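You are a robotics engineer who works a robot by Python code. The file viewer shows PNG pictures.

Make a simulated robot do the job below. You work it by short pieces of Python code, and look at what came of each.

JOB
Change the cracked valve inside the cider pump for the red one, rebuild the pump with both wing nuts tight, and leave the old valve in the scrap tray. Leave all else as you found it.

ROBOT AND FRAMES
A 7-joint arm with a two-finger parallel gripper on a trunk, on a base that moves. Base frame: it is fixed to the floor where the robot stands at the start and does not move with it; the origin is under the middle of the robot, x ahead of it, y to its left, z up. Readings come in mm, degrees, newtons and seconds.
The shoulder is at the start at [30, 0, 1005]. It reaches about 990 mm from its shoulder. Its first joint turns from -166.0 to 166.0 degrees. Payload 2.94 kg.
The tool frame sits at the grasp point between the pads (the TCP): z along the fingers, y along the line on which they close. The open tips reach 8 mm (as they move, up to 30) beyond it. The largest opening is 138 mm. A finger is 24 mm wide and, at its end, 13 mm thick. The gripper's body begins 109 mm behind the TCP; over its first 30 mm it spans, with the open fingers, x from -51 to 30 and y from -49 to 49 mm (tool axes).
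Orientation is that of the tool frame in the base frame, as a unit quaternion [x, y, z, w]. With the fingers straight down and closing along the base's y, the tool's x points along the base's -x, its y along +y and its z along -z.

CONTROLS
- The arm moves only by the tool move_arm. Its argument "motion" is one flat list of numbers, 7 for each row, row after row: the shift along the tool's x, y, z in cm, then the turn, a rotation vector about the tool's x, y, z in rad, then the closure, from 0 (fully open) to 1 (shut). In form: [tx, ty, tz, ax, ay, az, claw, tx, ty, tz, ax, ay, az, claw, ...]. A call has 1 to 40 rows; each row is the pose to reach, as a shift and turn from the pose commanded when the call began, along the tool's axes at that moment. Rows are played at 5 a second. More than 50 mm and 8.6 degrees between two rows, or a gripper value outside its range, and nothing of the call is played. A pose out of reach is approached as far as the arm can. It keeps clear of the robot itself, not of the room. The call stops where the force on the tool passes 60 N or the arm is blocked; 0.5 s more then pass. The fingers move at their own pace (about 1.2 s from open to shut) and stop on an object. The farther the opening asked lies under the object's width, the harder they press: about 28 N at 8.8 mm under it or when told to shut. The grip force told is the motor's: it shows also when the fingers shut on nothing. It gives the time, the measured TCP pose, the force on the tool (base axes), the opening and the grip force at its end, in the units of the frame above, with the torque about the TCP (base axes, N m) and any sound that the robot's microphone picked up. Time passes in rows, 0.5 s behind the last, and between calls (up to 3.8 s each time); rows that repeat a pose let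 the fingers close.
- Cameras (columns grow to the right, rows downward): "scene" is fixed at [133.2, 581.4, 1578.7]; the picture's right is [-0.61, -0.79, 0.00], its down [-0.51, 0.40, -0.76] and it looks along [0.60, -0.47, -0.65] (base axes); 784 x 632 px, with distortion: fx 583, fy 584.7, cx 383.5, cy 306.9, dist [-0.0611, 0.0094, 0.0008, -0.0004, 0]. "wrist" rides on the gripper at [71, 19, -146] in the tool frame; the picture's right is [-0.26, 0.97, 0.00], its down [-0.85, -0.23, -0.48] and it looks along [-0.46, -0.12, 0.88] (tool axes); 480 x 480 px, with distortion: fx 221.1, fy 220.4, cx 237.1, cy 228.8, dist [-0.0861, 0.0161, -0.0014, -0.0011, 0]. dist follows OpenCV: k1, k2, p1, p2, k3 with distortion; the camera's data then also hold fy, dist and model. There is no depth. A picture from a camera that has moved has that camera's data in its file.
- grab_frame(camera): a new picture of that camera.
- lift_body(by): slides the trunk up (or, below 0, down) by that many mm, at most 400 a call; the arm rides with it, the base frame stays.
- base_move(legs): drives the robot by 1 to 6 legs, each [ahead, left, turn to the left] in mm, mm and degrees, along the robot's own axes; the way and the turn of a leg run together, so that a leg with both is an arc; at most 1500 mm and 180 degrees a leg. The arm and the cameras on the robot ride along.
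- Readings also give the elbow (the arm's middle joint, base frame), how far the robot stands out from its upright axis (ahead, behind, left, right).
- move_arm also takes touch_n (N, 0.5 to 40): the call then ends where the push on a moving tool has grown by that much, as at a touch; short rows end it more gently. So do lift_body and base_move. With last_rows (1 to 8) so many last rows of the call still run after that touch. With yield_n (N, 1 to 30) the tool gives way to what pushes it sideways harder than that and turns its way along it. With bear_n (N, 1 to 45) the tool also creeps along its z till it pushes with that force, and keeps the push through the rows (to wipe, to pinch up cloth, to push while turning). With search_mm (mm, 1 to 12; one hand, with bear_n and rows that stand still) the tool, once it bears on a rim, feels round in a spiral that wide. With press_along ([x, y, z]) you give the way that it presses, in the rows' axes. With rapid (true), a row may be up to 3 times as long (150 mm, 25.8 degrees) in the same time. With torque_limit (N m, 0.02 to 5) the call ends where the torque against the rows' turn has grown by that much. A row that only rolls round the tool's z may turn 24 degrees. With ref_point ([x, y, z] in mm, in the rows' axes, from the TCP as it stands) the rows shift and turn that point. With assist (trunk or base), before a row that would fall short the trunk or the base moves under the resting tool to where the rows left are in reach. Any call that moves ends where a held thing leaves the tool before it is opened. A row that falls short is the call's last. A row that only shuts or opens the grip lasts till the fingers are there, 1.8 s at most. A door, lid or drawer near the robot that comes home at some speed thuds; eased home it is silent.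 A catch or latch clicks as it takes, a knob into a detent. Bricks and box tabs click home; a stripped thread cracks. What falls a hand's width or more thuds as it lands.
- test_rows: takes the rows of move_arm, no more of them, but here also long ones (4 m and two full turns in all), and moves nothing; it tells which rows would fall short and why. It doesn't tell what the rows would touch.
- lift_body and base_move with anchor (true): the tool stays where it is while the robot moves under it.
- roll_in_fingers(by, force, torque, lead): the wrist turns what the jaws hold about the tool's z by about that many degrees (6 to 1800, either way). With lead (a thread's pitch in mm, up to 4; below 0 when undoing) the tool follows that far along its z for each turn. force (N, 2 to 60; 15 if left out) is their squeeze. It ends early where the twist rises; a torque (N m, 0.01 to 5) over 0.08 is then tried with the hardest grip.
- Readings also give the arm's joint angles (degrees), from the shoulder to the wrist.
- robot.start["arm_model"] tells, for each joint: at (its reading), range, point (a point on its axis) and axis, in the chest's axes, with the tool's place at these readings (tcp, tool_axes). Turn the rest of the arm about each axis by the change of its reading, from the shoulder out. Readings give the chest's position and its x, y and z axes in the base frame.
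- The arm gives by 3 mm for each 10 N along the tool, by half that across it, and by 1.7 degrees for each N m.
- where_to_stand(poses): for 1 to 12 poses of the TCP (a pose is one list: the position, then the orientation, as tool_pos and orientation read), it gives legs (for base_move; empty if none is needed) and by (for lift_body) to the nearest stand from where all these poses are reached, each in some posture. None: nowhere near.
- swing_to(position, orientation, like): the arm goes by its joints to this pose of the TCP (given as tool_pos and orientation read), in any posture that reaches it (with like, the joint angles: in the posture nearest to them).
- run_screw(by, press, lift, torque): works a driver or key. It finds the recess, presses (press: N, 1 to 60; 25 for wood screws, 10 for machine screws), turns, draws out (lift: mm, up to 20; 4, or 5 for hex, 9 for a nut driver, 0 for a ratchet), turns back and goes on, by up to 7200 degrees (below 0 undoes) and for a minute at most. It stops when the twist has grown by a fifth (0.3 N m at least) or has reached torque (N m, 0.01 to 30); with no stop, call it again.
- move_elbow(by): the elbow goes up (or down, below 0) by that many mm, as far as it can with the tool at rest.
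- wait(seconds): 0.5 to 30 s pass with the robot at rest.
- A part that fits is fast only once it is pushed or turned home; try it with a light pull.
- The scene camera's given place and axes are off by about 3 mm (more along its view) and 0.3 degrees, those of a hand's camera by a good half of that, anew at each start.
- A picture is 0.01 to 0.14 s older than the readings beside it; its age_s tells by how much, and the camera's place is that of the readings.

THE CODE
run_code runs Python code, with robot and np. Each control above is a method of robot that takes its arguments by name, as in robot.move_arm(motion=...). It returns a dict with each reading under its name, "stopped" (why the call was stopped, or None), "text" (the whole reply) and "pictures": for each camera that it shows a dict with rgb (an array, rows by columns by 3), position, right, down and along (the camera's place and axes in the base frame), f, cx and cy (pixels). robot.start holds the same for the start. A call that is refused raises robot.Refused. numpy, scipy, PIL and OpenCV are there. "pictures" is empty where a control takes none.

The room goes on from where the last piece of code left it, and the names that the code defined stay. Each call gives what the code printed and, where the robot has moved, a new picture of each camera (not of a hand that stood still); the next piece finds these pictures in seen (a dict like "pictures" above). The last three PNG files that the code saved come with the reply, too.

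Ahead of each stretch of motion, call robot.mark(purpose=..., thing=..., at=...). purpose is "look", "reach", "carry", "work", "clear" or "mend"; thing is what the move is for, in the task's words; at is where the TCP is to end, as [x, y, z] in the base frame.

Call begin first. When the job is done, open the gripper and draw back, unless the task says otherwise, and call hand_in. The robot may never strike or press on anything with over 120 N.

Request:
begin()

```text
The code runs in /workdir/runs/start0.
time_s: 0.0
tool_pos: [393.1, -180.3, 1023.3]
orientation: [0.0, 1.0, -0.001, 0.0]
contact_force: [0.9, -0.1, 1.1]
torque: [-0.02, -0.01, 0.01]
gripper_width: 137.8
grasp_force: 0.0
joint angles: [17.7, 4.2, -9.2, 102.2, 0.7, 73.6, -27.1]
elbow: [83.3, -22.1, 1360.5]
trunk travel left (down, up): [-225.0, 229.0]
robot x, y, heading: [-2.4, 1.7, -0.1]
stands out: [444.0, 283.0, 283.0, 283.0]
chest position: [-0.3, -0.5, 1004.9]
chest axes: [[1.0, 0.0, 0.0], [0.0, 1.0, 0.0], [0.0, 0.0, 1.0]]
at 0 s; pictures: scene, wrist
```

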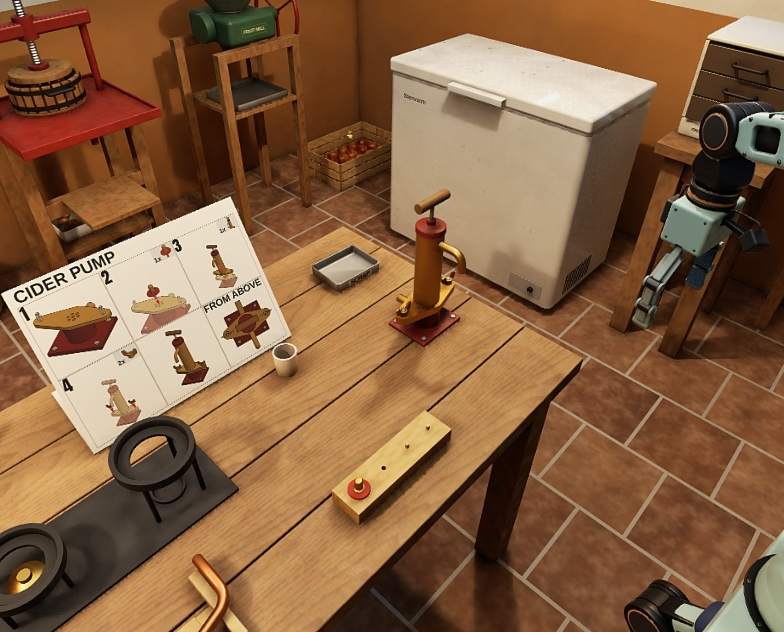

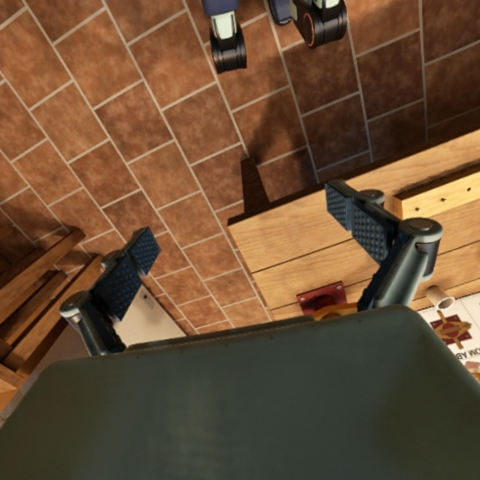

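```python
import cv2, json
from PIL import Image
print(robot.start.keys())
for k,v in robot.start.items():
    if k not in('pictures','text'): print(k,v)
for c,p in robot.start['pictures'].items():
    print(c,{k:v for k,v in p.items() if k!='rgb'})
sc=robot.start['pictures']['scene']['rgb']
def crop(img,x0,y0,x1,y1,s,name):
    c=img[y0:y1,x0:x1]
    c=cv2.resize(c,None,fx=s,fy=s,interpolation=cv2.INTER_CUBIC)
    Image.fromarray(c).save(name)
crop(sc,0,190,300,460,4,'card.png')
crop(sc,370,175,490,355,6,'pump.png')
crop(sc,320,400,470,530,6,'rack.png')
```

```text
dict_keys(['stopped', 'text', 'time_s', 'tool_pos', 'orientation', 'contact_force', 'torque', 'gripper_width', 'grasp_force', 'joint angles', 'elbow', 'trunk travel left (down, up)', 'robot x, y, heading', 'stands out', 'chest position', 'chest axes', 'pictures', 'arm_model'])
stopped None
time_s 0.0
tool_pos [393.1, -180.3, 1023.3]
orientation [0.0, 1.0, -0.001, 0.0]
contact_force [0.9, -0.1, 1.1]
torque [-0.02, -0.01, 0.01]
gripper_width 137.8
grasp_force 0.0
joint angles [17.7, 4.2, -9.2, 102.2, 0.7, 73.6, -27.1]
elbow [83.3, -22.1, 1360.5]
trunk travel left (down, up) [-225.0, 229.0]
robot x, y, heading [-2.4, 1.7, -0.1]
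stands out [444.0, 283.0, 283.0, 283.0]
chest position [-0.3, -0.5, 1004.9]
chest axes [[1.0, 0.0, 0.0], [0.0, 1.0, 0.0], [0.0, 0.0, 1.0]]
arm_model {'at': [17.68, 4.16, -9.22, 102.24, 0.7, 73.65, -27.07], 'range': [[-164.0, 164.0], [-84.0, 118.0], [-147.0, 147.0], [2.0, 147.0], [-164.0, 164.0], [-115.0, 115.0], [-172.0, 172.0]], 'point': [[30.0, 0.0, -140.0], [30.0, 0.0, 0.0], [37.5, -2.4, 107.7], [85.3, -23.4, 356.6], [189.8, -76.3, 357.9], [393.2, -180.2, 290.9], [393.2, -180.2, 220.9]], 'axis': [[0.0, 0.0, -1.0], [0.3036, 0.9528, 0.0], [0.0692, -0.0221, 0.9974], [0.4519, 0.892, -0.0116], [0.8545, -0.4366, -0.2815], [0.455, 0.8905, 0.0001], [0.0001, 0.0, -1.0]], 'slides': [False, False, False, False, False, False, False], 'tcp': [393.2, -180.2, 18.9], 'tool_axes': [[-1.0, 0.0, -0.0001], [0.0, 1.0, 0.0], [0.0001, 0.0, -1.0]]}
scene {'position': array([ 133.2,  581.4, 1578.7]), 'right': array([-0.6136, -0.7896,  0.    ]), 'down': array([-0.5096,  0.396 , -0.7639]), 'along': array([ 0.6032, -0.4688, -0.6453]), 'f': 583.0, 'cx': 383.5, 'cy': 306.9, 'fy': 584.7, 'dist': array([-0.0611,  0.0094,  0.0008, -0.0004,  0.    ]), 'model': 'radial', 'age_s': 0.113}
wrist {'position': array([ 323.8, -160.8, 1170. ]), 'right': array([ 0.2627,  0.9649, -0.0011]), 'down': array([ 0.8488, -0.2306,  0.4757]), 'along': array([ 0.4587, -0.1259, -0.8796]), 'f': 221.1, 'cx': 237.1, 'cy': 228.8, 'fy': 220.4, 'dist': array([-0.0861,  0.0161, -0.0014, -0.0011,  0.    ]), 'model': 'radial', 'age_s': 0.127}
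at 0 s; pictures: card.png, pump.png, rack.png
```

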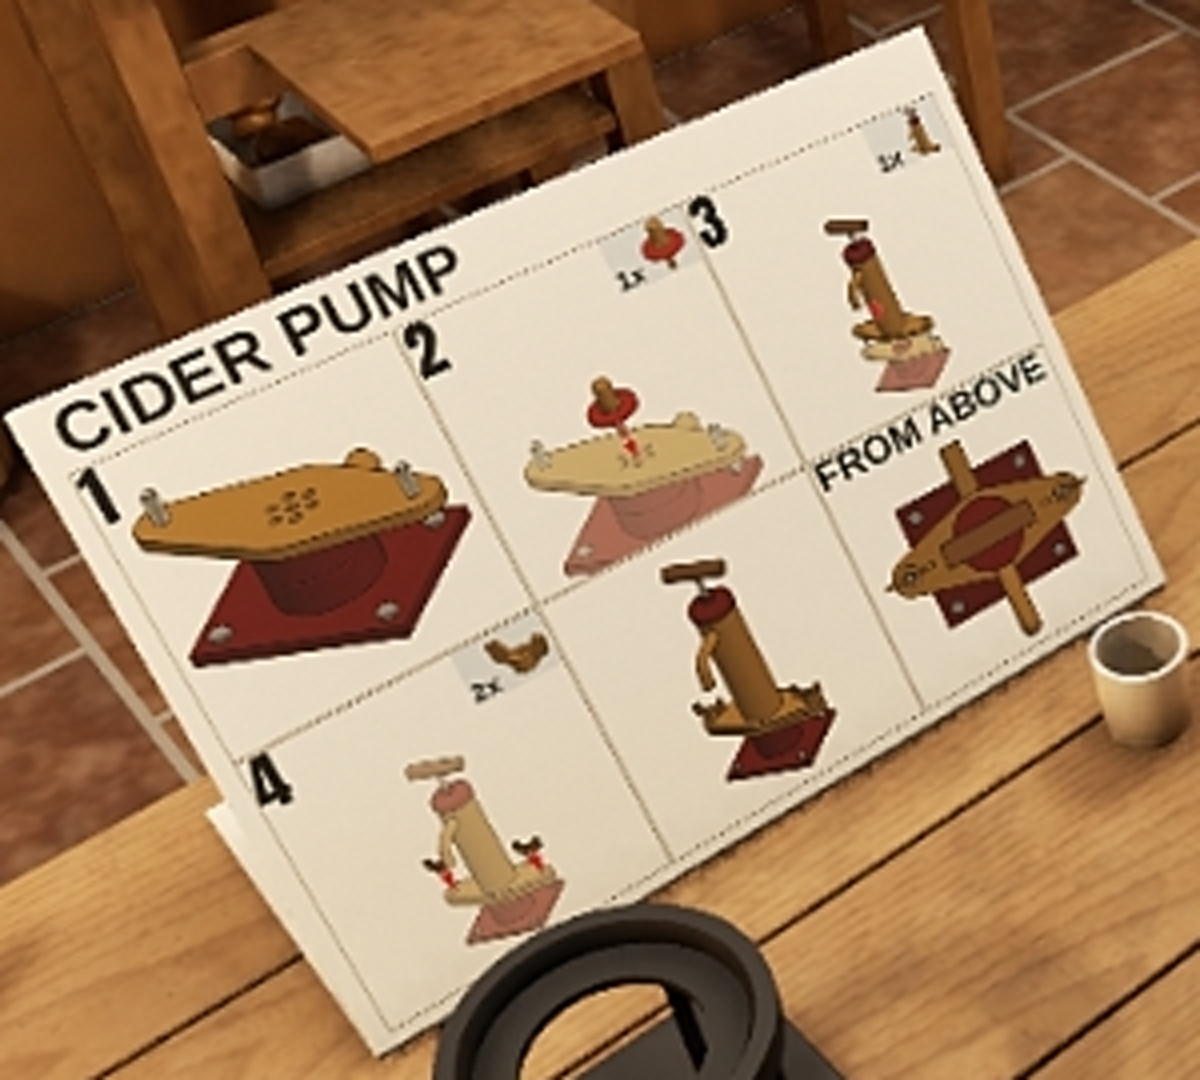

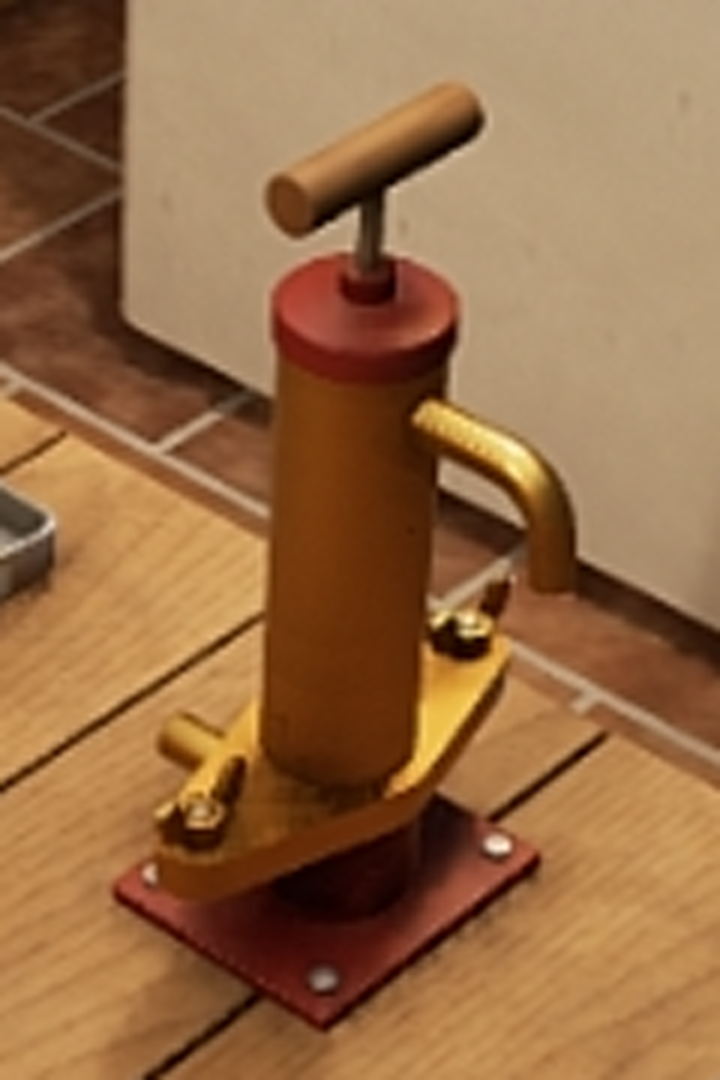

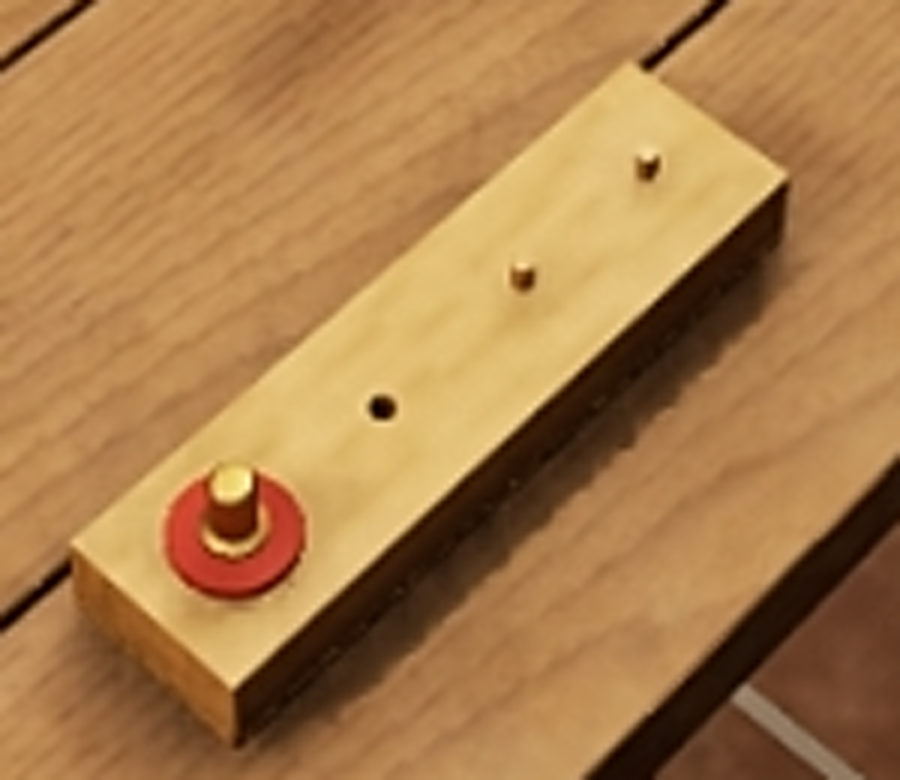

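```python
from scipy.spatial.transform import Rotation as Rot
def KD(p):
    return np.array([[p['f'],0,p['cx']],[0,p['fy'],p['cy']],[0,0,1.]]),np.array(p['dist'],float)
def RC(p): return np.array([p['right'],p['down'],p['along']],float)
def ray(p,uv):
    K,D=KD(p)
    n=cv2.undistortPointsIter(np.array([[uv]],float),K,D,None,None,(3,100,1e-10))[0,0]
    d=RC(p).T@np.array([n[0],n[1],1]); return np.array(p['position'],float),d/np.linalg.norm(d)
def onz(p,uv,z):
    o,d=ray(p,uv); return o+d*(z-o[2])/d[2]
def proj(p,P):
    P=np.atleast_2d(np.array(P,float)); K,D=KD(p)
    c=(P-np.array(p['position']))@RC(p).T
    return cv2.projectPoints(c,np.zeros(3),np.zeros(3),K,D)[0][:,0]
def tri(obs):
    A=np.zeros((3,3));b=np.zeros(3);rs=[]
    for p,uv in obs:
        o,d=ray(p,uv);M=np.eye(3)-np.outer(d,d);A+=M;b+=M@o;rs.append((o,M))
    X=np.linalg.solve(A,b)
    return X,[round(float(np.linalg.norm(M@(X-o))),2) for o,M in rs]
def avg(cam,n=8):
    fr=[]
    for i in range(n):
        r=robot.grab_frame(camera=cam); p=r['pictures'][cam]; fr.append(p['rgb'].astype(float))
    p=dict(p); p['rgb']=np.clip(np.mean(fr,0),0,255).astype(np.uint8); return p
def zoom(p,x0,y0,x1,y1,s,name,pts=None,gamma=1.0,step=10):
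    img=p['rgb'] if isinstance(p,dict) else p
    c=img[y0:y1,x0:x1]
    if gamma!=1: c=(255*(c/255.)**gamma).astype(np.uint8)
    c=cv2.resize(c,None,fx=s,fy=s,interpolation=cv2.INTER_CUBIC).copy()
    f=lambda u,v:(int(round((u-x0+.5)*s-.5)),int(round((v-y0+.5)*s-.5)))
    for u in range((x0//step+1)*step,x1,step):
        a=f(u,y0)[0]; cv2.line(c,(a,0),(a,8),(0,255,255),1); cv2.putText(c,str(u),(a-12,20),0,.38,(0,255,255),1)
    for v in range((y0//step+1)*step,y1,step):
        a=f(x0,v)[1]; cv2.line(c,(0,a),(8,a),(0,255,255),1); cv2.putText(c,str(v),(10,a+4),0,.38,(0,255,255),1)
    if pts is not None:
        for u,v in pts: cv2.circle(c,f(u,v),1,(0,255,0),-1)
    Image.fromarray(c).save(name)
S0=avg('scene');W0=avg('wrist')
print(robot.grab_frame(camera='scene')['text'])
zoom(S0,380,270,480,355,10,'a.png',gamma=.8)
zoom(W0,210,150,480,380,4,'b.png',step=20)
zoom(S0,290,210,600,400,4,'c.png',step=20)
```

```text
taken
at 0 s; pictures: a.png, b.png, c.png
```

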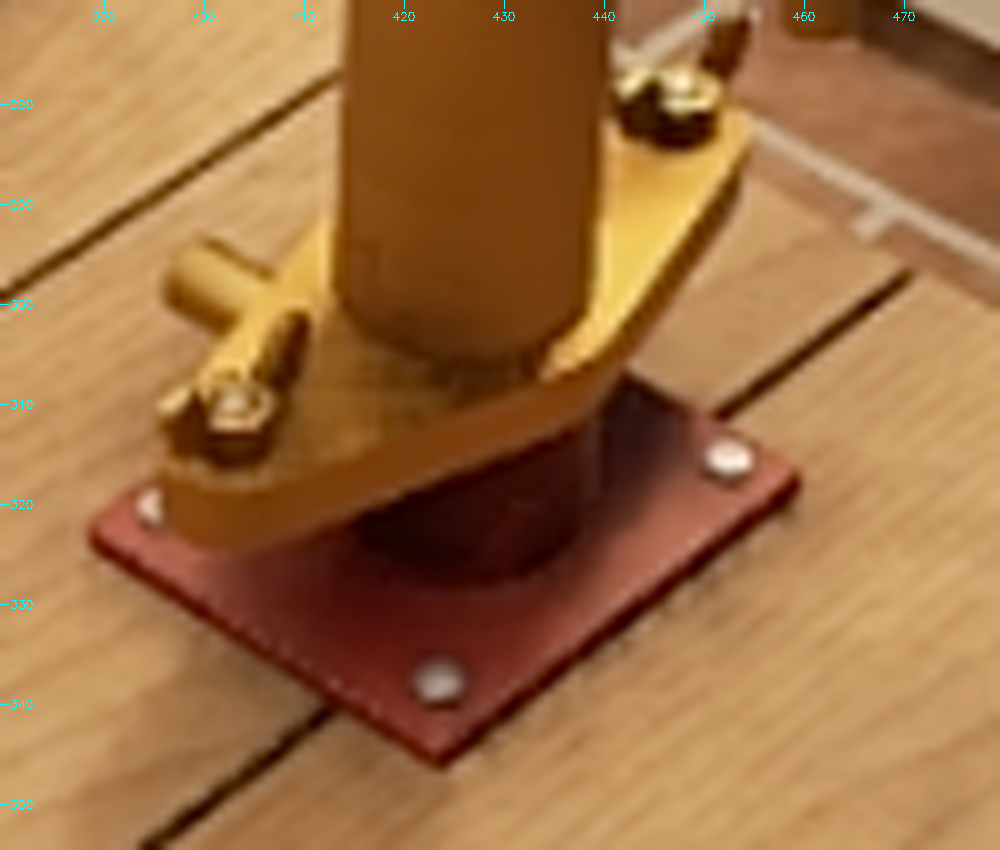

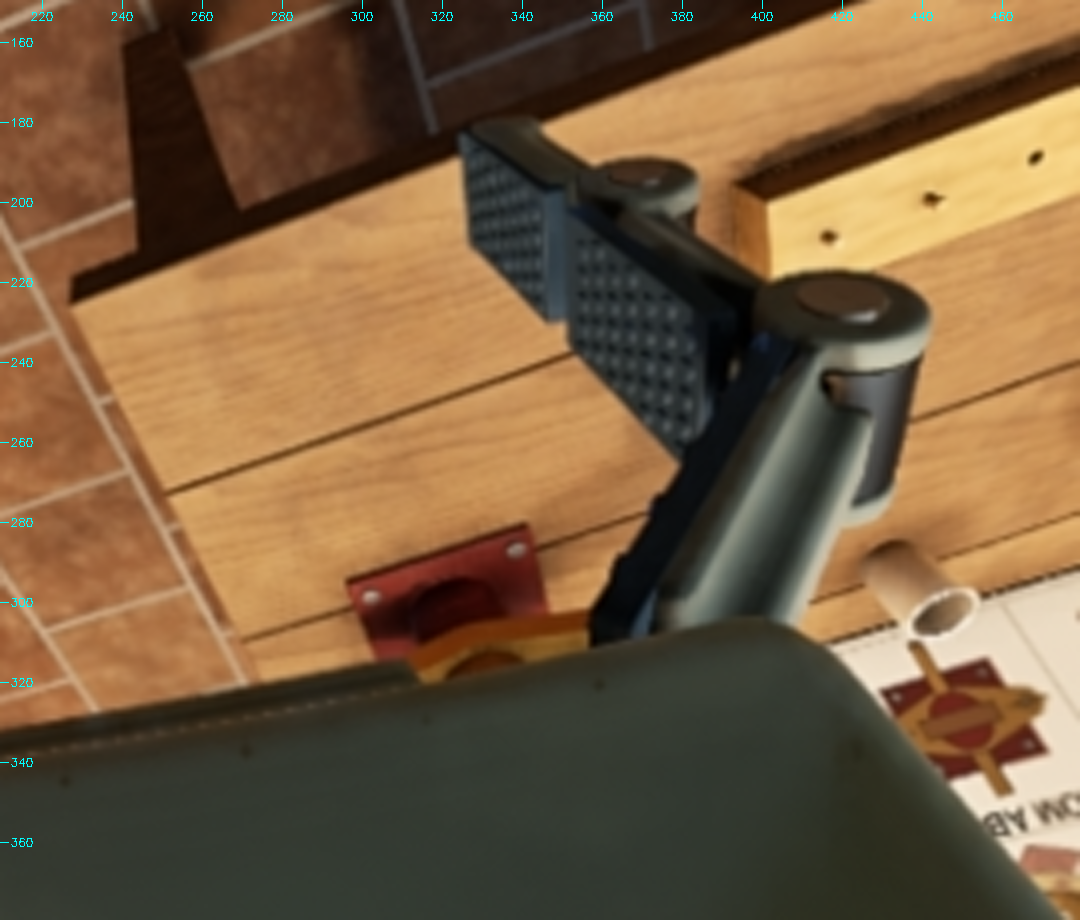

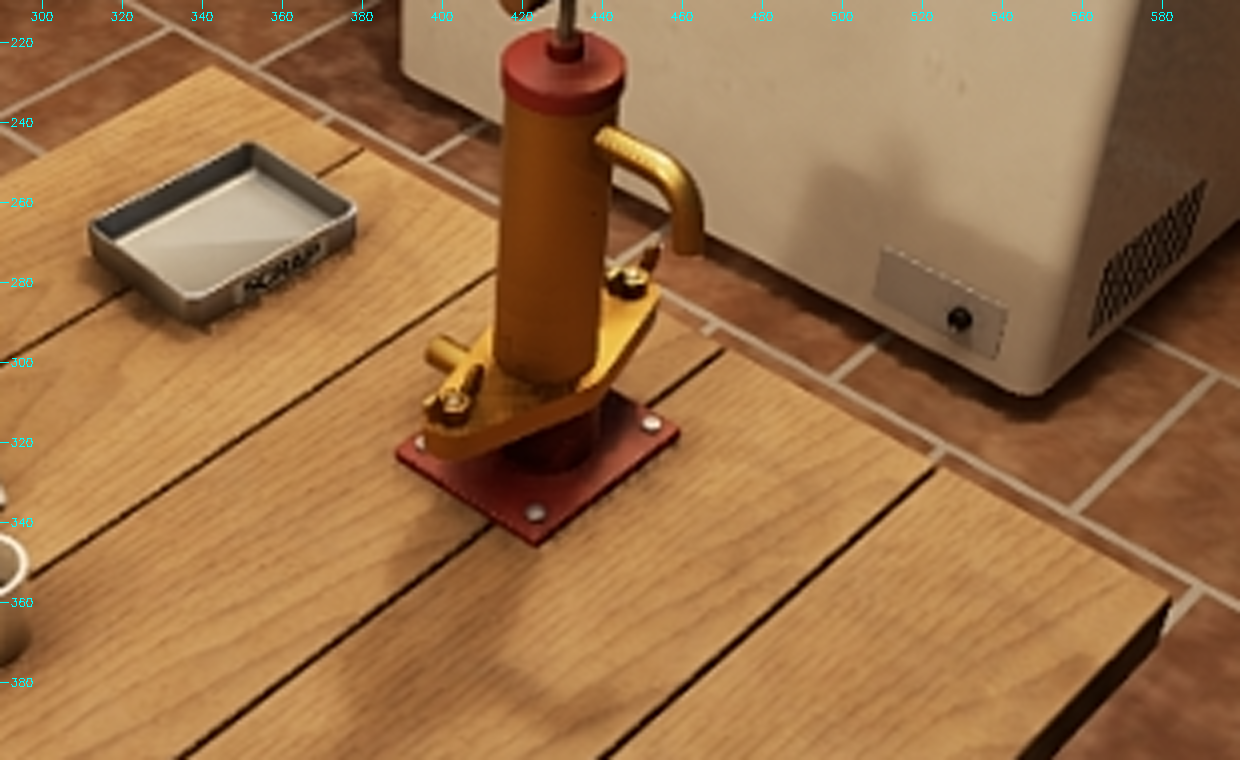

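```python
pairs={'corner':((581.5,358.5),(227.3,225)),'gap1':((523.8,326),(251,272.5)),'gap2':((470.6,296.5),(270.5,309.3)),
'boltR':((452.5,315.4),(302.3,298.6)),'boltL':((423.5,337.6),(338.6,287)),
'hole':((383.2,467.4),(468.3,188.7)),'peg1':((427.3,427.8),(416.6,208.4)),'peg2':((406.6,446.3),(442.4,199.2)),'rackc':((451,429.3),(401.2,200))}
for k,(a,b) in pairs.items():
    X,e=tri([(S0,a),(W0,b)]);print(k,X.round(1),e)
zoom(S0,400,180,480,290,9,'a.png',gamma=.8)
zoom(S0,325,400,460,530,8,'b.png',gamma=.8)
zoom(S0,200,280,290,365,10,'c.png',gamma=1)
```

```text
corner [ 535.5 -240.   744.7] [4.09, 4.09]
gap1 [ 675.9 -221.4  744.6] [2.26, 2.26]
gap2 [ 816.7 -199.5  746.5] [1.83, 1.83]
boltR [ 782.8 -110.6  761.1] [1.55, 1.55]
boltL [767.9 -15.9 762. ] [1.61, 1.61]
hole [561.2 248.1 783.6] [1.99, 1.99]
peg1 [576.1 141.9 785.8] [2.05, 2.05]
peg2 [568.6 193.8 786.3] [1.66, 1.66]
rackc [550.9 110.2 782.3] [2.03, 2.03]
at 0 s; pictures: a.png, b.png, c.png
```

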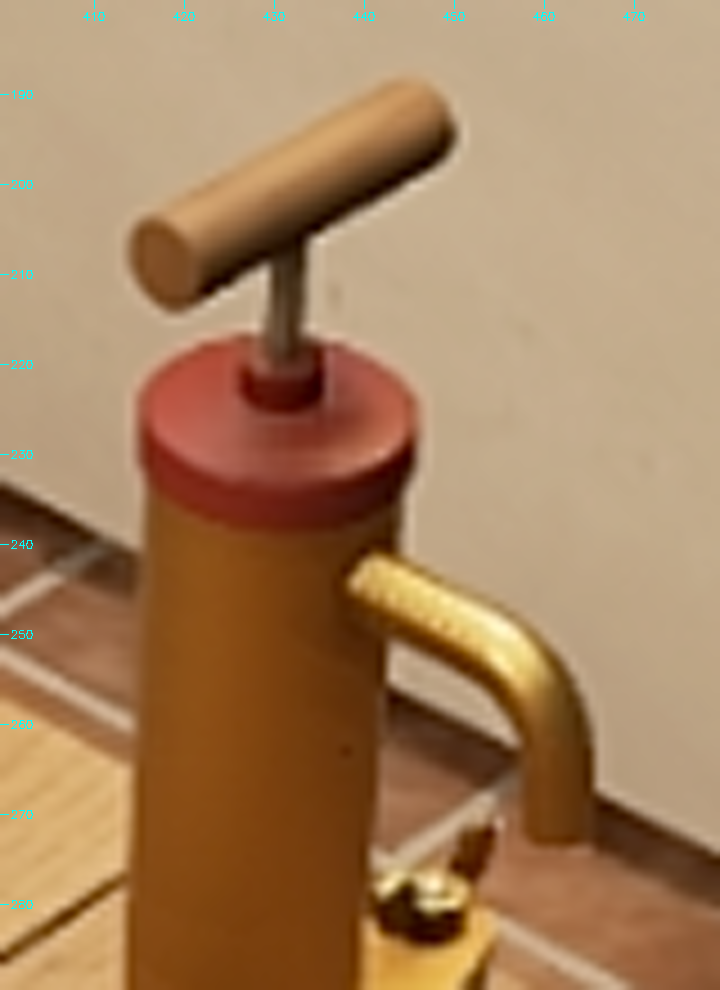

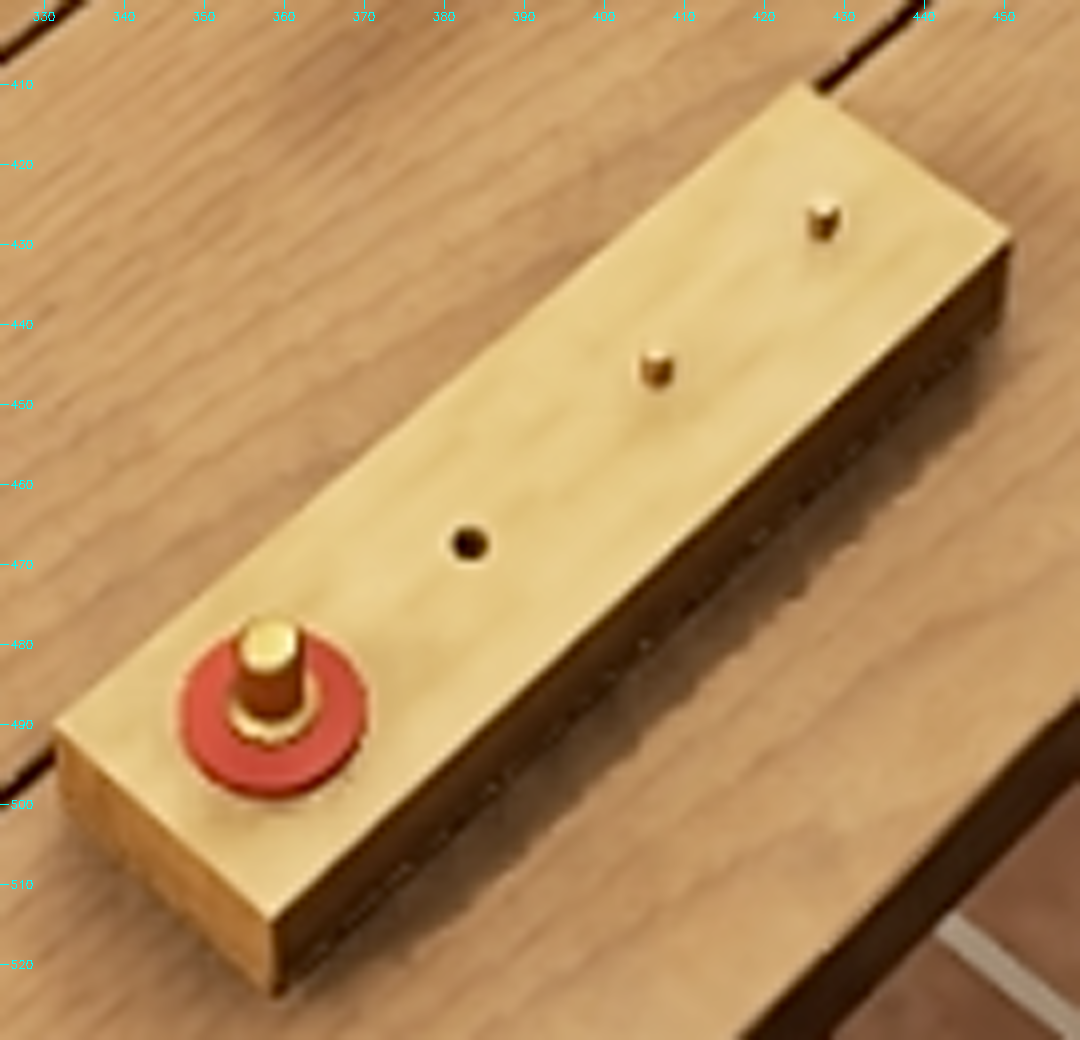

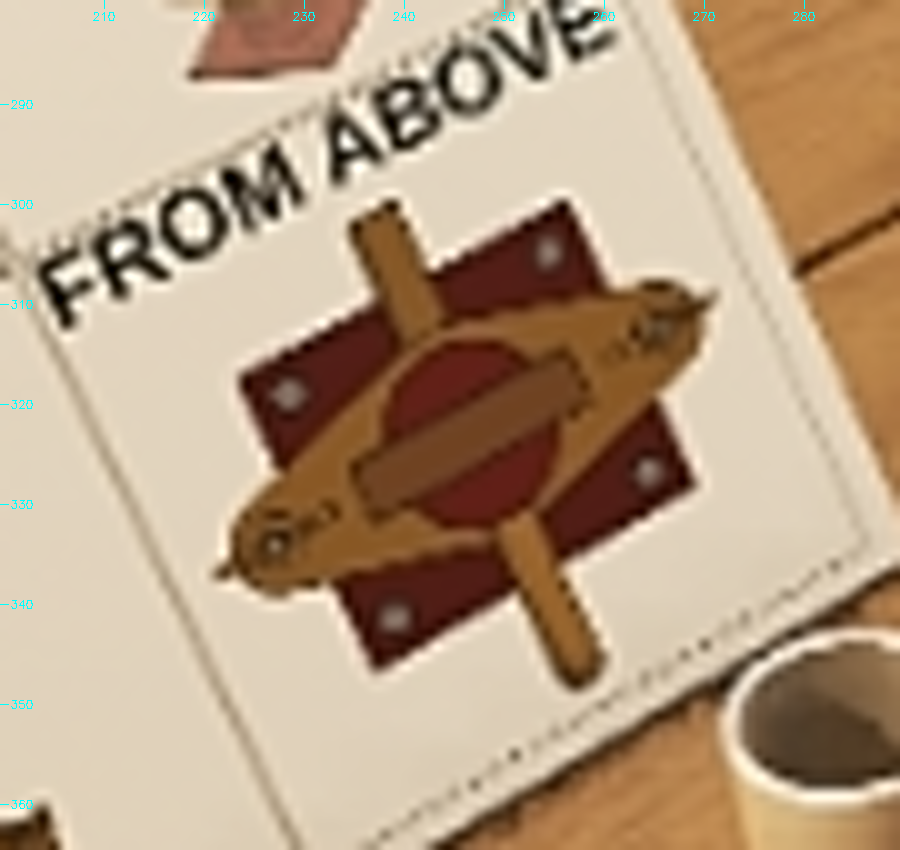

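```python
zt=748
cs=[onz(S0,uv,755) for uv in [(388.3,322.5),(423.6,344.6),(459.7,316.7)]]
print(np.round(cs,1),np.linalg.norm(cs[0]-cs[1]),np.linalg.norm(cs[2]-cs[1]))
C=(cs[0]+cs[2])/2;print('C',C)
def hz(p,uv,xy):
    o,d=ray(p,uv);t=((np.array(xy[:2])-o[:2])@d[:2])/(d[:2]@d[:2]);X=o+d*t;return X.round(1)
for n,uv in {'cap top':(430.4,225),'handle c':(432,201),'barrel bottom':(425.8,297),'nut mid':((403.2+447.8)/2,(310+278.4)/2)}.items():print(n,hz(S0,uv,C))
for z in (815,820,825,830,835):
    a=onz(S0,(403.2,310),z);b=onz(S0,(447.8,278.4),z);print(z,a.round(1),b.round(1),((a+b)/2).round(1),np.linalg.norm(a-b),np.degrees(np.arctan2(*(a-b)[1::-1])))
print('handle',onz(S0,(417.8,208.7),1010),onz(S0,(446,193),1010))
print('tray',[onz(S0,uv,zt+20).round() for uv in [(311.5,265),(337,285),(379,262),(351.5,244.5)]])
print('valve',onz(S0,(358.7,488.5),786), 'knob',hz(S0,(358.2,480),onz(S0,(358.7,488.5),786)))
print('cup',onz(S0,(286,368),zt),'card',onz(S0,(291,335),zt),onz(S0,(95,454),zt))
print('table',[onz(S0,uv,zt).round() for uv in [(581.5,358.5),(343,226),(320,630)]])
print('rack',[onz(S0,uv,783).round() for uv in [(451,429.3),(425,410),(331.3,489.7),(358.7,514.3)]])
```

```text
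[[ 856.5    6.3  755. ]
 [ 759.5   -8.7  755. ]
 [ 777.  -126.4  755. ]] 98.19236480511702 118.96491999990027
C [816.74818982 -60.01475887 755.        ]
cap top [816.  -60.8 991.1]
handle c [ 815.8  -61.  1042.3]
barrel bottom [816.4 -60.3 817.1]
nut mid [817.1 -59.6 824.4]
815 [815.1   1.1 815. ] [ 837.  -141.2  815. ] [826. -70. 815.] 144.02886818557133 98.75958833616696
820 [810.6   4.9 820. ] [ 832.4 -136.5  820. ] [821.5 -65.8 820. ] 143.0859006054641 98.75958833616691
825 [806.1   8.7 825. ] [ 827.8 -131.8  825. ] [817.  -61.5 825. ] 142.14293302535694 98.75958833616694
830 [801.7  12.5 830. ] [ 823.2 -127.   830. ] [812.4 -57.2 830. ] 141.19996544524972 98.7595883361669
835 [797.2  16.3 835. ] [ 818.6 -122.3  835. ] [807.9 -53.  835. ] 140.25699786514267 98.75958833616693
handle [ 851.70846711  -59.2204092  1010.        ] [ 863.42483651 -142.36100226 1010.        ]
tray [array([1116.,   33.,  768.]), array([1016.,   28.,  768.]), array([1027., -100.,  768.]), array([1128.,  -91.,  768.])]
valve [555.04328054 302.07333036 786.        ] knob [555.1 302.2 809.2]
cup [880.75338154 243.47863732 748.        ] card [956.74675011 186.42742703 748.        ] [905.70614138 611.24739323 748.        ]
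table [array([ 538., -239.,  748.]), array([1237., -140.,  748.]), array([430., 459., 748.])]
rack [array([553., 110., 783.]), array([612., 117., 783.]), array([581., 336., 783.]), array([521., 327., 783.])]
at 0 s; pictures: none, as the robot has not moved
```

```python
print('handle',onz(S0,(417.8,208.7),1042),onz(S0,(446,193),1042))
def pose(r): return np.array(r['tool_pos'],float),Rot.from_quat(r['orientation']).as_matrix()
p0,R0=pose(robot.start)
def box(x0,x1,y0,y1,z0,z1,n=12):
    P=[]
    for t in np.linspace(0,1,n):
        for a in(0,1):
            for b in (0,1):
                P+=[(x0+t*(x1-x0),(y0,y1)[a],(z0,z1)[b]),((x0,x1)[a],y0+t*(y1-y0),(z0,z1)[b]),((x0,x1)[a],(y0,y1)[b],z0+t*(z1-z0))]
    return np.array(P)
pts=np.vstack([box(-51,30,-49,49,-139,-109),[[0,0,0],[71,19,-146],[0,0,-202],[0,0,-272]],box(-12,12,69,82,-30,8,5)])
zoom(S0,620,90,784,345,4,'a.png',pts=proj(S0,p0+pts@R0.T),gamma=.6,step=20)
zoom(S0,620,90,784,345,4,'b.png',gamma=.6,step=20)
zoom(W0,0,0,480,480,2,'c.png',gamma=.7,step=40,pts=proj(W0,p0+pts[pts[:,2]>-115]@R0.T))
print('floor', [onz(W0,uv,0).round() for uv in [(230,70),(325,45)]], onz(S0,(635,620),60).round(), 'leg',onz(S0,(490,562),0).round(),'freezer',onz(S0,(548,308),0).round())
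```

```text
handle [ 811.27894197  -23.17354249 1042.        ] [ 822.3360467  -101.63592389 1042.        ]
floor [array([ 147., -146.,    0.]), array([156., 281.,  -0.])] [ 205. -276.   60.] leg [ 558. -125.    0.] freezer [ 1179. -1108.     0.]
at 0 s; pictures: a.png, b.png, c.png
```

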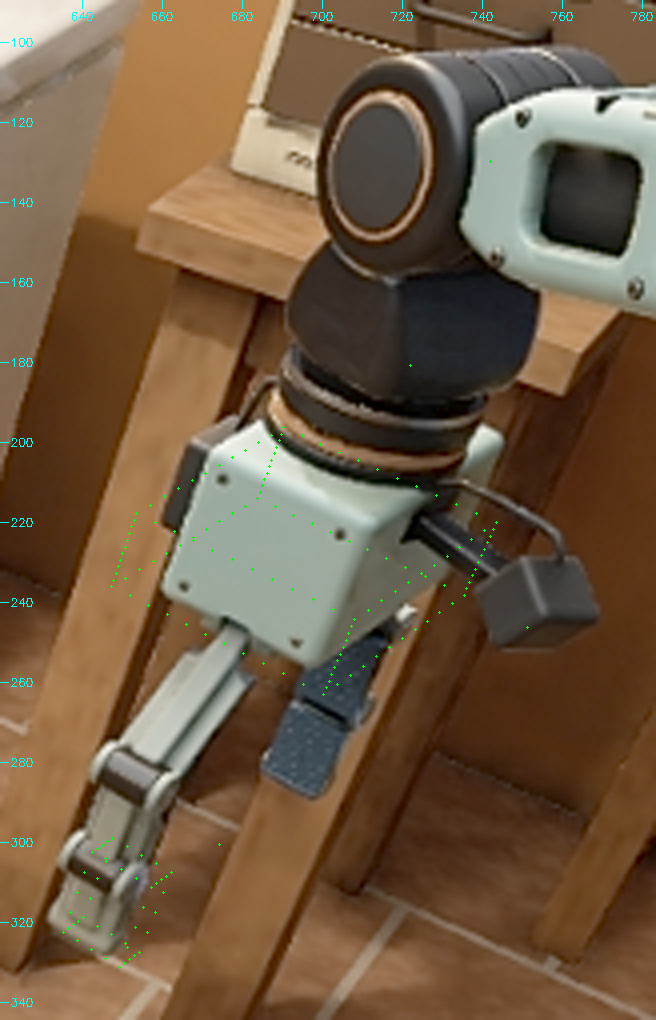

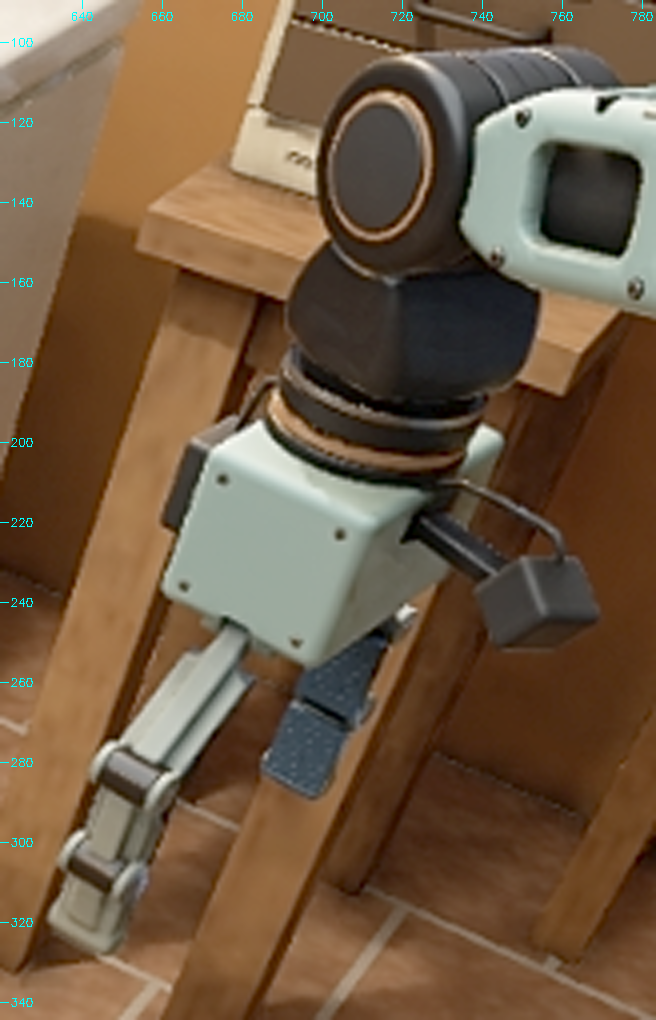

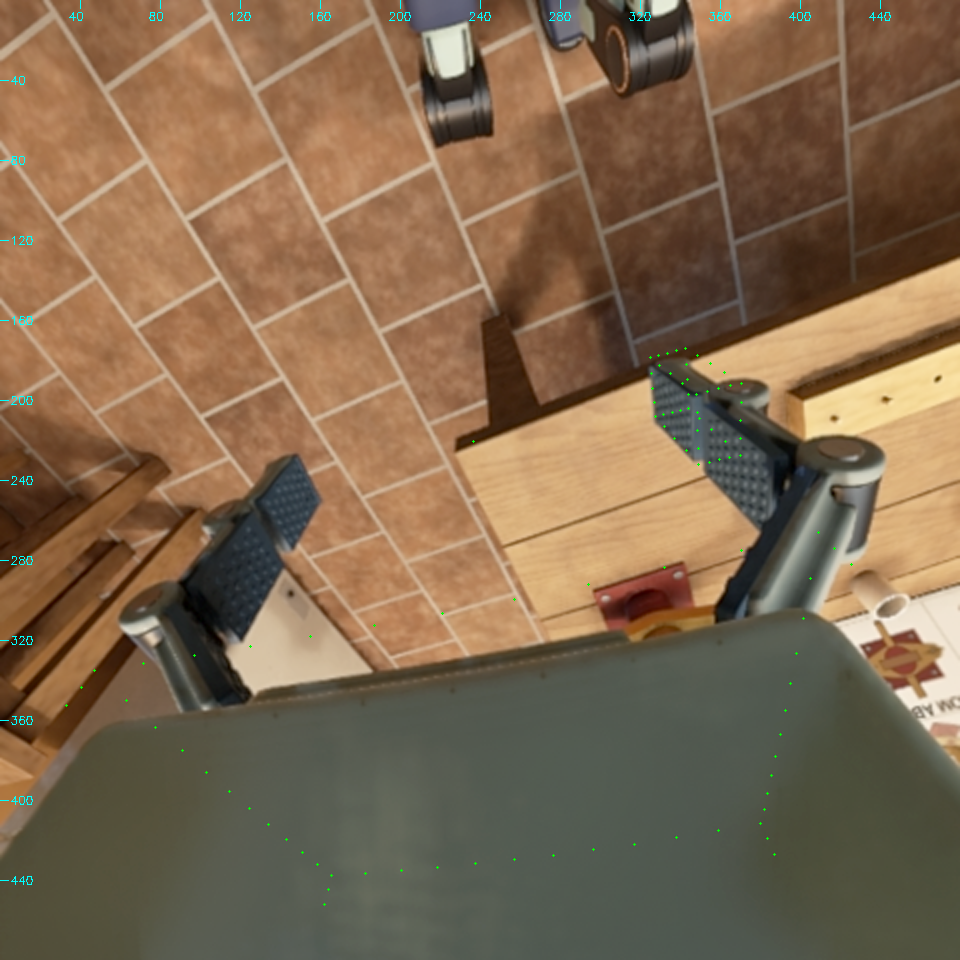

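```python
print(tri([(S0,(650,610)),(W0,(322,30))]))
zoom(S0,600,500,784,632,5,'a.png',gamma=.6,step=20)
zoom(W0,180,0,380,100,5,'b.png',gamma=.6,step=20)
AM=robot.start['arm_model']
q0=np.array(AM['at']);PT=np.array(AM['point']);AX=np.array(AM['axis']);AX/=np.linalg.norm(AX,axis=1)[:,None]
RNG=np.array(AM['range']);TCP0=np.array(AM['tcp']);TA0=np.array(AM['tool_axes']).T
def fk(q):
    R=np.eye(3);t=np.zeros(3);pts=[]
    for i in range(7):
        pts.append(R@PT[i]+t)
        Ri=Rot.from_rotvec(AX[i]*np.radians(q[i]-q0[i])).as_matrix()
        t=t+R@(PT[i]-Ri@PT[i]);R=R@Ri
    return R@TCP0+t,R@TA0,np.array(pts)
print(fk(q0)[0],fk(np.zeros(7)))
```

```text
(array([196.7716595 ,  30.01716319, 643.71827823]), [26.39, 26.39])
[ 393.2 -180.2   18.9] (array([ 3.00337165e+01, -4.40209849e-02,  9.82048919e+02]), array([[ 9.99999980e-01, -2.24614055e-04, -1.36659769e-05],
       [ 2.24612675e-04,  9.99999970e-01, -1.01003046e-04],
       [ 1.36886632e-05,  1.00999973e-04,  1.00000000e+00]]), array([[ 3.00000000e+01,  0.00000000e+00, -1.40000000e+02],
       [ 3.00000000e+01,  0.00000000e+00,  2.84217094e-14],
       [ 3.00411260e+01, -9.71565290e-03,  1.07987491e+02],
       [ 6.42114441e+01, -3.20202623e-02,  3.59998282e+02],
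       [ 2.99982248e+01, -1.96515577e-02,  4.72024196e+02],
       [ 3.00109997e+01, -1.33685429e-02,  7.10048922e+02],
       [ 3.00162770e+01, -2.36229070e-02,  7.80048921e+02]]))
at 0 s; pictures: a.png, b.png
```

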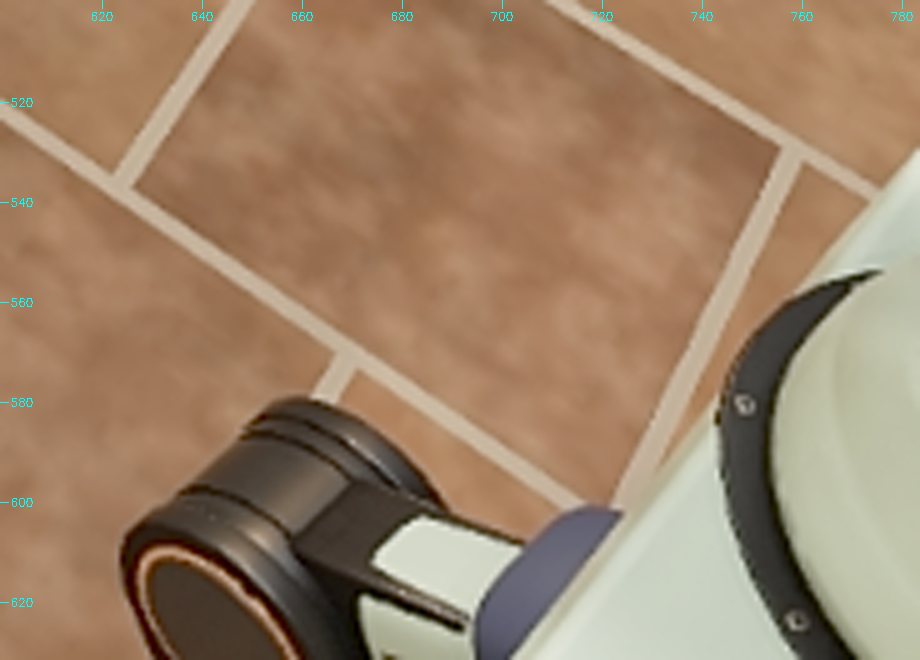

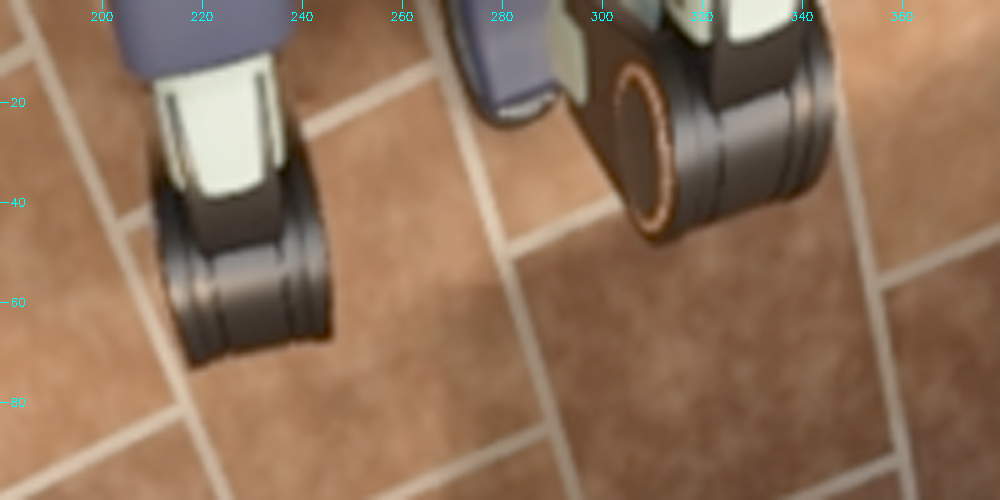

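```python
from scipy.optimize import least_squares
EZ=np.array([0,0,1.])
def eaz(a): a=np.radians(a);return np.array([np.cos(a),np.sin(a),0])
def Rtilt(phi,t,up=True):
    e=eaz(phi);t=np.radians(t)
    z=-(np.sin(t)*e+np.cos(t)*EZ);x=-np.cos(t)*e+np.sin(t)*EZ
    if not up:x=-x
    return np.array([x,np.cross(z,x),z]).T
camR=np.array([[-0.26,0.97,0],[-0.85,-0.23,-0.48],[-0.46,-0.12,0.88]])
def cyl(r,z0,z1,n=24,m=8): return np.array([(r*np.cos(a),r*np.sin(a),z) for a in np.linspace(0,6.283,n) for z in np.linspace(z0,z1,m)])
HAND=np.vstack([box(-30,30,-49,49,-178,-111,20),box(-51,-30,-28,28,-170,-115),box(-16,16,-16,16,-32,0)@camR+[71,19,-146],cyl(45,-250,-178),cyl(62,-320,-225),box(-15,15,-42,42,-111,-25)])
PC=np.array([816.7,-60.]);PA=98.8
def seg(P,a,b):
    a=np.array(a);b=np.array(b);t=np.clip((P-a)@(b-a)/((b-a)@(b-a)),0,1);return np.linalg.norm(P-a-t[:,None]*(b-a),axis=1)
def cyld(P,c,r,z0,z1):
    dr=np.linalg.norm(P[:,:2]-c,axis=1)-r;dz=np.maximum(z0-P[:,2],P[:,2]-z1)
    return np.where((dr<0)&(dz<0),np.maximum(dr,dz),np.hypot(np.maximum(dr,0),np.maximum(dz,0)))
def clear(p,R,H=None):
    P=p+(HAND if H is None else H)@R.T;c=np.r_[PC,0];u=eaz(PA);s=eaz(PA+90)
    d={'barrel':cyld(P,PC,27,815,980),'cap':cyld(P,PC,30,977,992),'handle':seg(P,c+u*36+EZ*1042,c-u*36+EZ*1042)-11,
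       'spout':np.minimum(seg(P,c+EZ*958,c+s*80+EZ*955),seg(P,c+s*82+EZ*955,c+s*82+EZ*905))-8}
    k=min(d,key=lambda k:d[k].min());return round(d[k].min(),1),k
print('spout end',hz(S0,(461.5,272),np.r_[PC,0]+eaz(PA+90)*80))
NA=np.r_[PC,0]+eaz(PA)*71+EZ*826;NB=np.r_[PC,0]-eaz(PA)*71+EZ*826
def nutpose(N,phi,t,up=True,r=16,gz=24):
    R=Rtilt(phi,t,up);return N+eaz(phi)*r-R[:,2]*gz,R
for up,ts in((True,(26,30,33)),(False,(20,24))):
  for t in ts:
    for N,o in((NA,PA),(NB,PA-180)):
        print(up,t,o,[clear(*nutpose(N,o+d,t,up)) for d in(-105,-90,-60,-30,0,30,60,90,105)])
```

```text
spout end [736.6 -73.2 922.6]
True 26 98.8 [(np.float64(0.2), 'barrel'), (np.float64(10.6), 'barrel'), (np.float64(35.6), 'barrel'), (np.float64(35.5), 'handle'), (np.float64(31.9), 'handle'), (np.float64(26.4), 'handle'), (np.float64(16.9), 'handle'), (np.float64(1.2), 'handle'), (np.float64(-7.5), 'handle')]
True 26 -81.2 [(np.float64(-6.0), 'spout'), (np.float64(10.6), 'barrel'), (np.float64(35.6), 'barrel'), (np.float64(35.5), 'handle'), (np.float64(31.9), 'handle'), (np.float64(26.4), 'handle'), (np.float64(16.9), 'handle'), (np.float64(1.2), 'handle'), (np.float64(-7.5), 'handle')]
True 30 98.8 [(np.float64(1.1), 'barrel'), (np.float64(13.0), 'barrel'), (np.float64(39.0), 'barrel'), (np.float64(47.9), 'handle'), (np.float64(46.5), 'handle'), (np.float64(41.3), 'handle'), (np.float64(31.5), 'handle'), (np.float64(13.0), 'barrel'), (np.float64(-6.1), 'spout')]
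True 30 -81.2 [(np.float64(-6.1), 'spout'), (np.float64(13.0), 'barrel'), (np.float64(39.0), 'barrel'), (np.float64(47.9), 'handle'), (np.float64(46.5), 'handle'), (np.float64(41.3), 'handle'), (np.float64(31.5), 'handle'), (np.float64(13.0), 'barrel'), (np.float64(1.1), 'barrel')]
True 33 98.8 [(np.float64(2.1), 'barrel'), (np.float64(14.8), 'barrel'), (np.float64(41.4), 'barrel'), (np.float64(57.7), 'handle'), (np.float64(57.4), 'handle'), (np.float64(52.4), 'handle'), (np.float64(41.4), 'barrel'), (np.float64(14.0), 'spout'), (np.float64(-6.0), 'spout')]
True 33 -81.2 [(np.float64(-6.0), 'spout'), (np.float64(14.0), 'spout'), (np.float64(41.4), 'barrel'), (np.float64(57.7), 'handle'), (np.float64(57.4), 'handle'), (np.float64(52.4), 'handle'), (np.float64(41.4), 'barrel'), (np.float64(14.8), 'barrel'), (np.float64(2.1), 'barrel')]
False 20 98.8 [(np.float64(-2.0), 'barrel'), (np.float64(7.5), 'barrel'), (np.float64(30.6), 'barrel'), (np.float64(47.6), 'cap'), (np.float64(56.7), 'cap'), (np.float64(47.6), 'cap'), (np.float64(30.6), 'barrel'), (np.float64(7.5), 'barrel'), (np.float64(-6.7), 'spout')]
False 20 -81.2 [(np.float64(-6.7), 'spout'), (np.float64(7.5), 'barrel'), (np.float64(30.6), 'barrel'), (np.float64(47.6), 'cap'), (np.float64(56.7), 'cap'), (np.float64(47.6), 'cap'), (np.float64(30.6), 'barrel'), (np.float64(7.5), 'barrel'), (np.float64(-2.0), 'barrel')]
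False 24 98.8 [(np.float64(-0.1), 'barrel'), (np.float64(9.5), 'barrel'), (np.float64(33.9), 'barrel'), (np.float64(56.7), 'barrel'), (np.float64(66.3), 'barrel'), (np.float64(56.7), 'barrel'), (np.float64(33.9), 'barrel'), (np.float64(9.5), 'barrel'), (np.float64(-6.2), 'spout')]
False 24 -81.2 [(np.float64(-6.2), 'spout'), (np.float64(9.5), 'barrel'), (np.float64(33.9), 'barrel'), (np.float64(56.7), 'barrel'), (np.float64(66.3), 'barrel'), (np.float64(56.7), 'barrel'), (np.float64(33.9), 'barrel'), (np.float64(9.5), 'barrel'), (np.float64(-0.1), 'barrel')]
at 0 s; pictures: none, as the robot has not moved
```

```python
def rows(poses,pc,Rc):
    out=[]
    for p,R,g in poses:
        out+=list(Rc.T@(np.array(p)-pc)/10)+list(Rot.from_matrix(Rc.T@R).as_rotvec())+[g]
    return [float(x) for x in out]
def virt(p,R,b):  # target as seen from a stand b=(x,y,heading,lift)
    Rz=Rot.from_euler('z',-b[2],degrees=True).as_matrix()
    return Rz@(np.array(p)-[b[0],b[1],b[3]]),Rz@R
def ikall(p,R,seed=None,n=13):
    # p,R in chest frame; sample elbow swivel through joint 3
    sols=[]
    for q3 in np.linspace(-60,60,n):
        def f(x):
            q=np.insert(x,2,q3);pp,RR,_=fk(q);return np.r_[pp-p,200*Rot.from_matrix(RR.T@R).as_rotvec()]
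        best=None
        for q7 in(-120,120):
            s=least_squares(f,[0,40,60,0,80,q7],max_nfev=60)
            if s.cost<.5:
                q=np.insert(s.x,2,q3);q[6]=(q[6]+180)%360-180;best=q;break
        if best is not None:sols.append(best)
    return sols
np.set_printoptions(suppress=True,linewidth=170,precision=1)
for b in[(250,-30,0,0)]:
  for N,o in((NA,PA),(NB,PA-180)):
    for d in(-90,0,90):
        p,R=virt(*nutpose(N,o+d,30),b);print(b,o+d)
        for q in ikall(p-[0,0,1005],R,n=5):print('   ',q,fk(q)[2][3])
```

```text
(250, -30, 0, 0) 8.799999999999997
    [-21.2  74.1 -60.   36.8  46.3 114.4 -20.9] [367.9  99.1  82.4]
    [-14.4  67.7 -30.   36.8  21.7 109.2 -12.6] [367.7  69.2 109.3]
    [ -5.4  65.5   0.   36.8  -1.8 107.7  -3.5] [370.2  32.2 118.4]
    [  3.6  67.7  30.   36.8 -25.2 109.7   5.6] [374.7  -4.6 109.2]
    [ 10.3  74.1  60.   36.8 -49.9 115.4  13.5] [380.5 -33.8  82.4]
(250, -30, 0, 0) 98.8
    [-60.1  53.2 -60.   91.2  16.4  58.8 -94.8] [204.5 244.1 201.9]
    [-42.9  40.5 -30.   91.2 -12.5  58.1 -73.4] [229.6 161.9 254.4]
    [-22.   37.    0.   91.2 -33.   63.5 -58.7] [256.1  91.3 267. ]
    [ -1.1  40.5  30.   91.2 -50.4  72.7 -47.6] [286.1  22.  254.4]
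    [ 16.1  53.2  60.   91.2 -69.5  88.6 -38.4] [325.1 -54.5 201.8]
(250, -30, 0, 0) 188.8
    [-54.2  26.9 -60.  128.1 -99.7 -26.  -76.9] [158.3 127.4 313.2]
    [ -29.4   17.4  -30.   128.1 -118.4  -13.2  -63.8] [156.8  51.8 334.7]
    [  -2.4   15.3    0.   128.1 -154.4   -7.4  -31. ] [158.    5.3 338.2]
    [  24.6   17.4   30.   128.1  -37.9    8.4 -150.7] [160.7 -41.2 334.7]
    [  49.5   27.    60.   128.1  -74.3   20.1 -119.7] [ 168.4 -116.5  313.1]
(250, -30, 0, 0) -171.2
    [-31.1  34.  -60.  120.3  81.9  41.6  87.8] [230.   85.9 288.8]
    [  -7.9   22.8  -30.   120.3 -113.4  -26.2  -84.4] [197.6   5.9 320.4]
    [  18.    20.2    0.   120.3 -132.3  -17.7  -69.9] [178.9 -48.4 326. ]
    [ 43.9  22.8  30.  120.3   9.5  12.8 143.9] [ 162.2 -103.4  320.3]
    [  67.1   34.    60.   120.3  -52.9   19.4 -160.7] [ 141.3 -187.1  288.7]
(250, -30, 0, 0) -81.2
    [ -3.1  64.6 -60.   65.4  68.5 102.7  30.2] [363.7 -11.6 138.8]
    [ 35.2 101.6 -30.  -43.3  66.6 122.9  85.4] [ 303.6 -213.7 -101.3]
    [24.6 50.8  0.  65.4 24.9 82.2 49.1] [ 303.3 -125.2  201. ]
    [40.2 54.1 30.  65.4  2.6 79.1 62. ] [ 277.2 -186.4  186.9]
    [ 52.3  64.6  60.   65.4 -23.5  81.9  77.2] [ 256.8 -245.1  138.8]
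(250, -30, 0, 0) 8.799999999999997
at 0 s; pictures: none, as the robot has not moved
```

```python
def test(poses,b=(0,0,0,0),pc=None,Rc=None):
    pc=p0 if pc is None else pc;Rc=R0 if Rc is None else Rc
    ps=[(*virt(p,R,b),g) for p,R,g in poses]
    r=robot.test_rows(motion=rows(ps,pc,Rc));return r
def strokeposes(N,o,t,up=True,seq=(0,30,60,75,90,60,30,0,-30,-60,-75,-90,-45,0,45,90)):
    return [(*nutpose(N,o+d,t,up,r=16,gz=30),.9) for d in seq]
r=test(strokeposes(NA,PA,30),(270,0,0,0));print(r)
```

```text
{'stopped': None, 'text': 'every row is in reach', 'every row is in reach': '', 'pictures': {}}
at 0 s; pictures: scene, wrist
```

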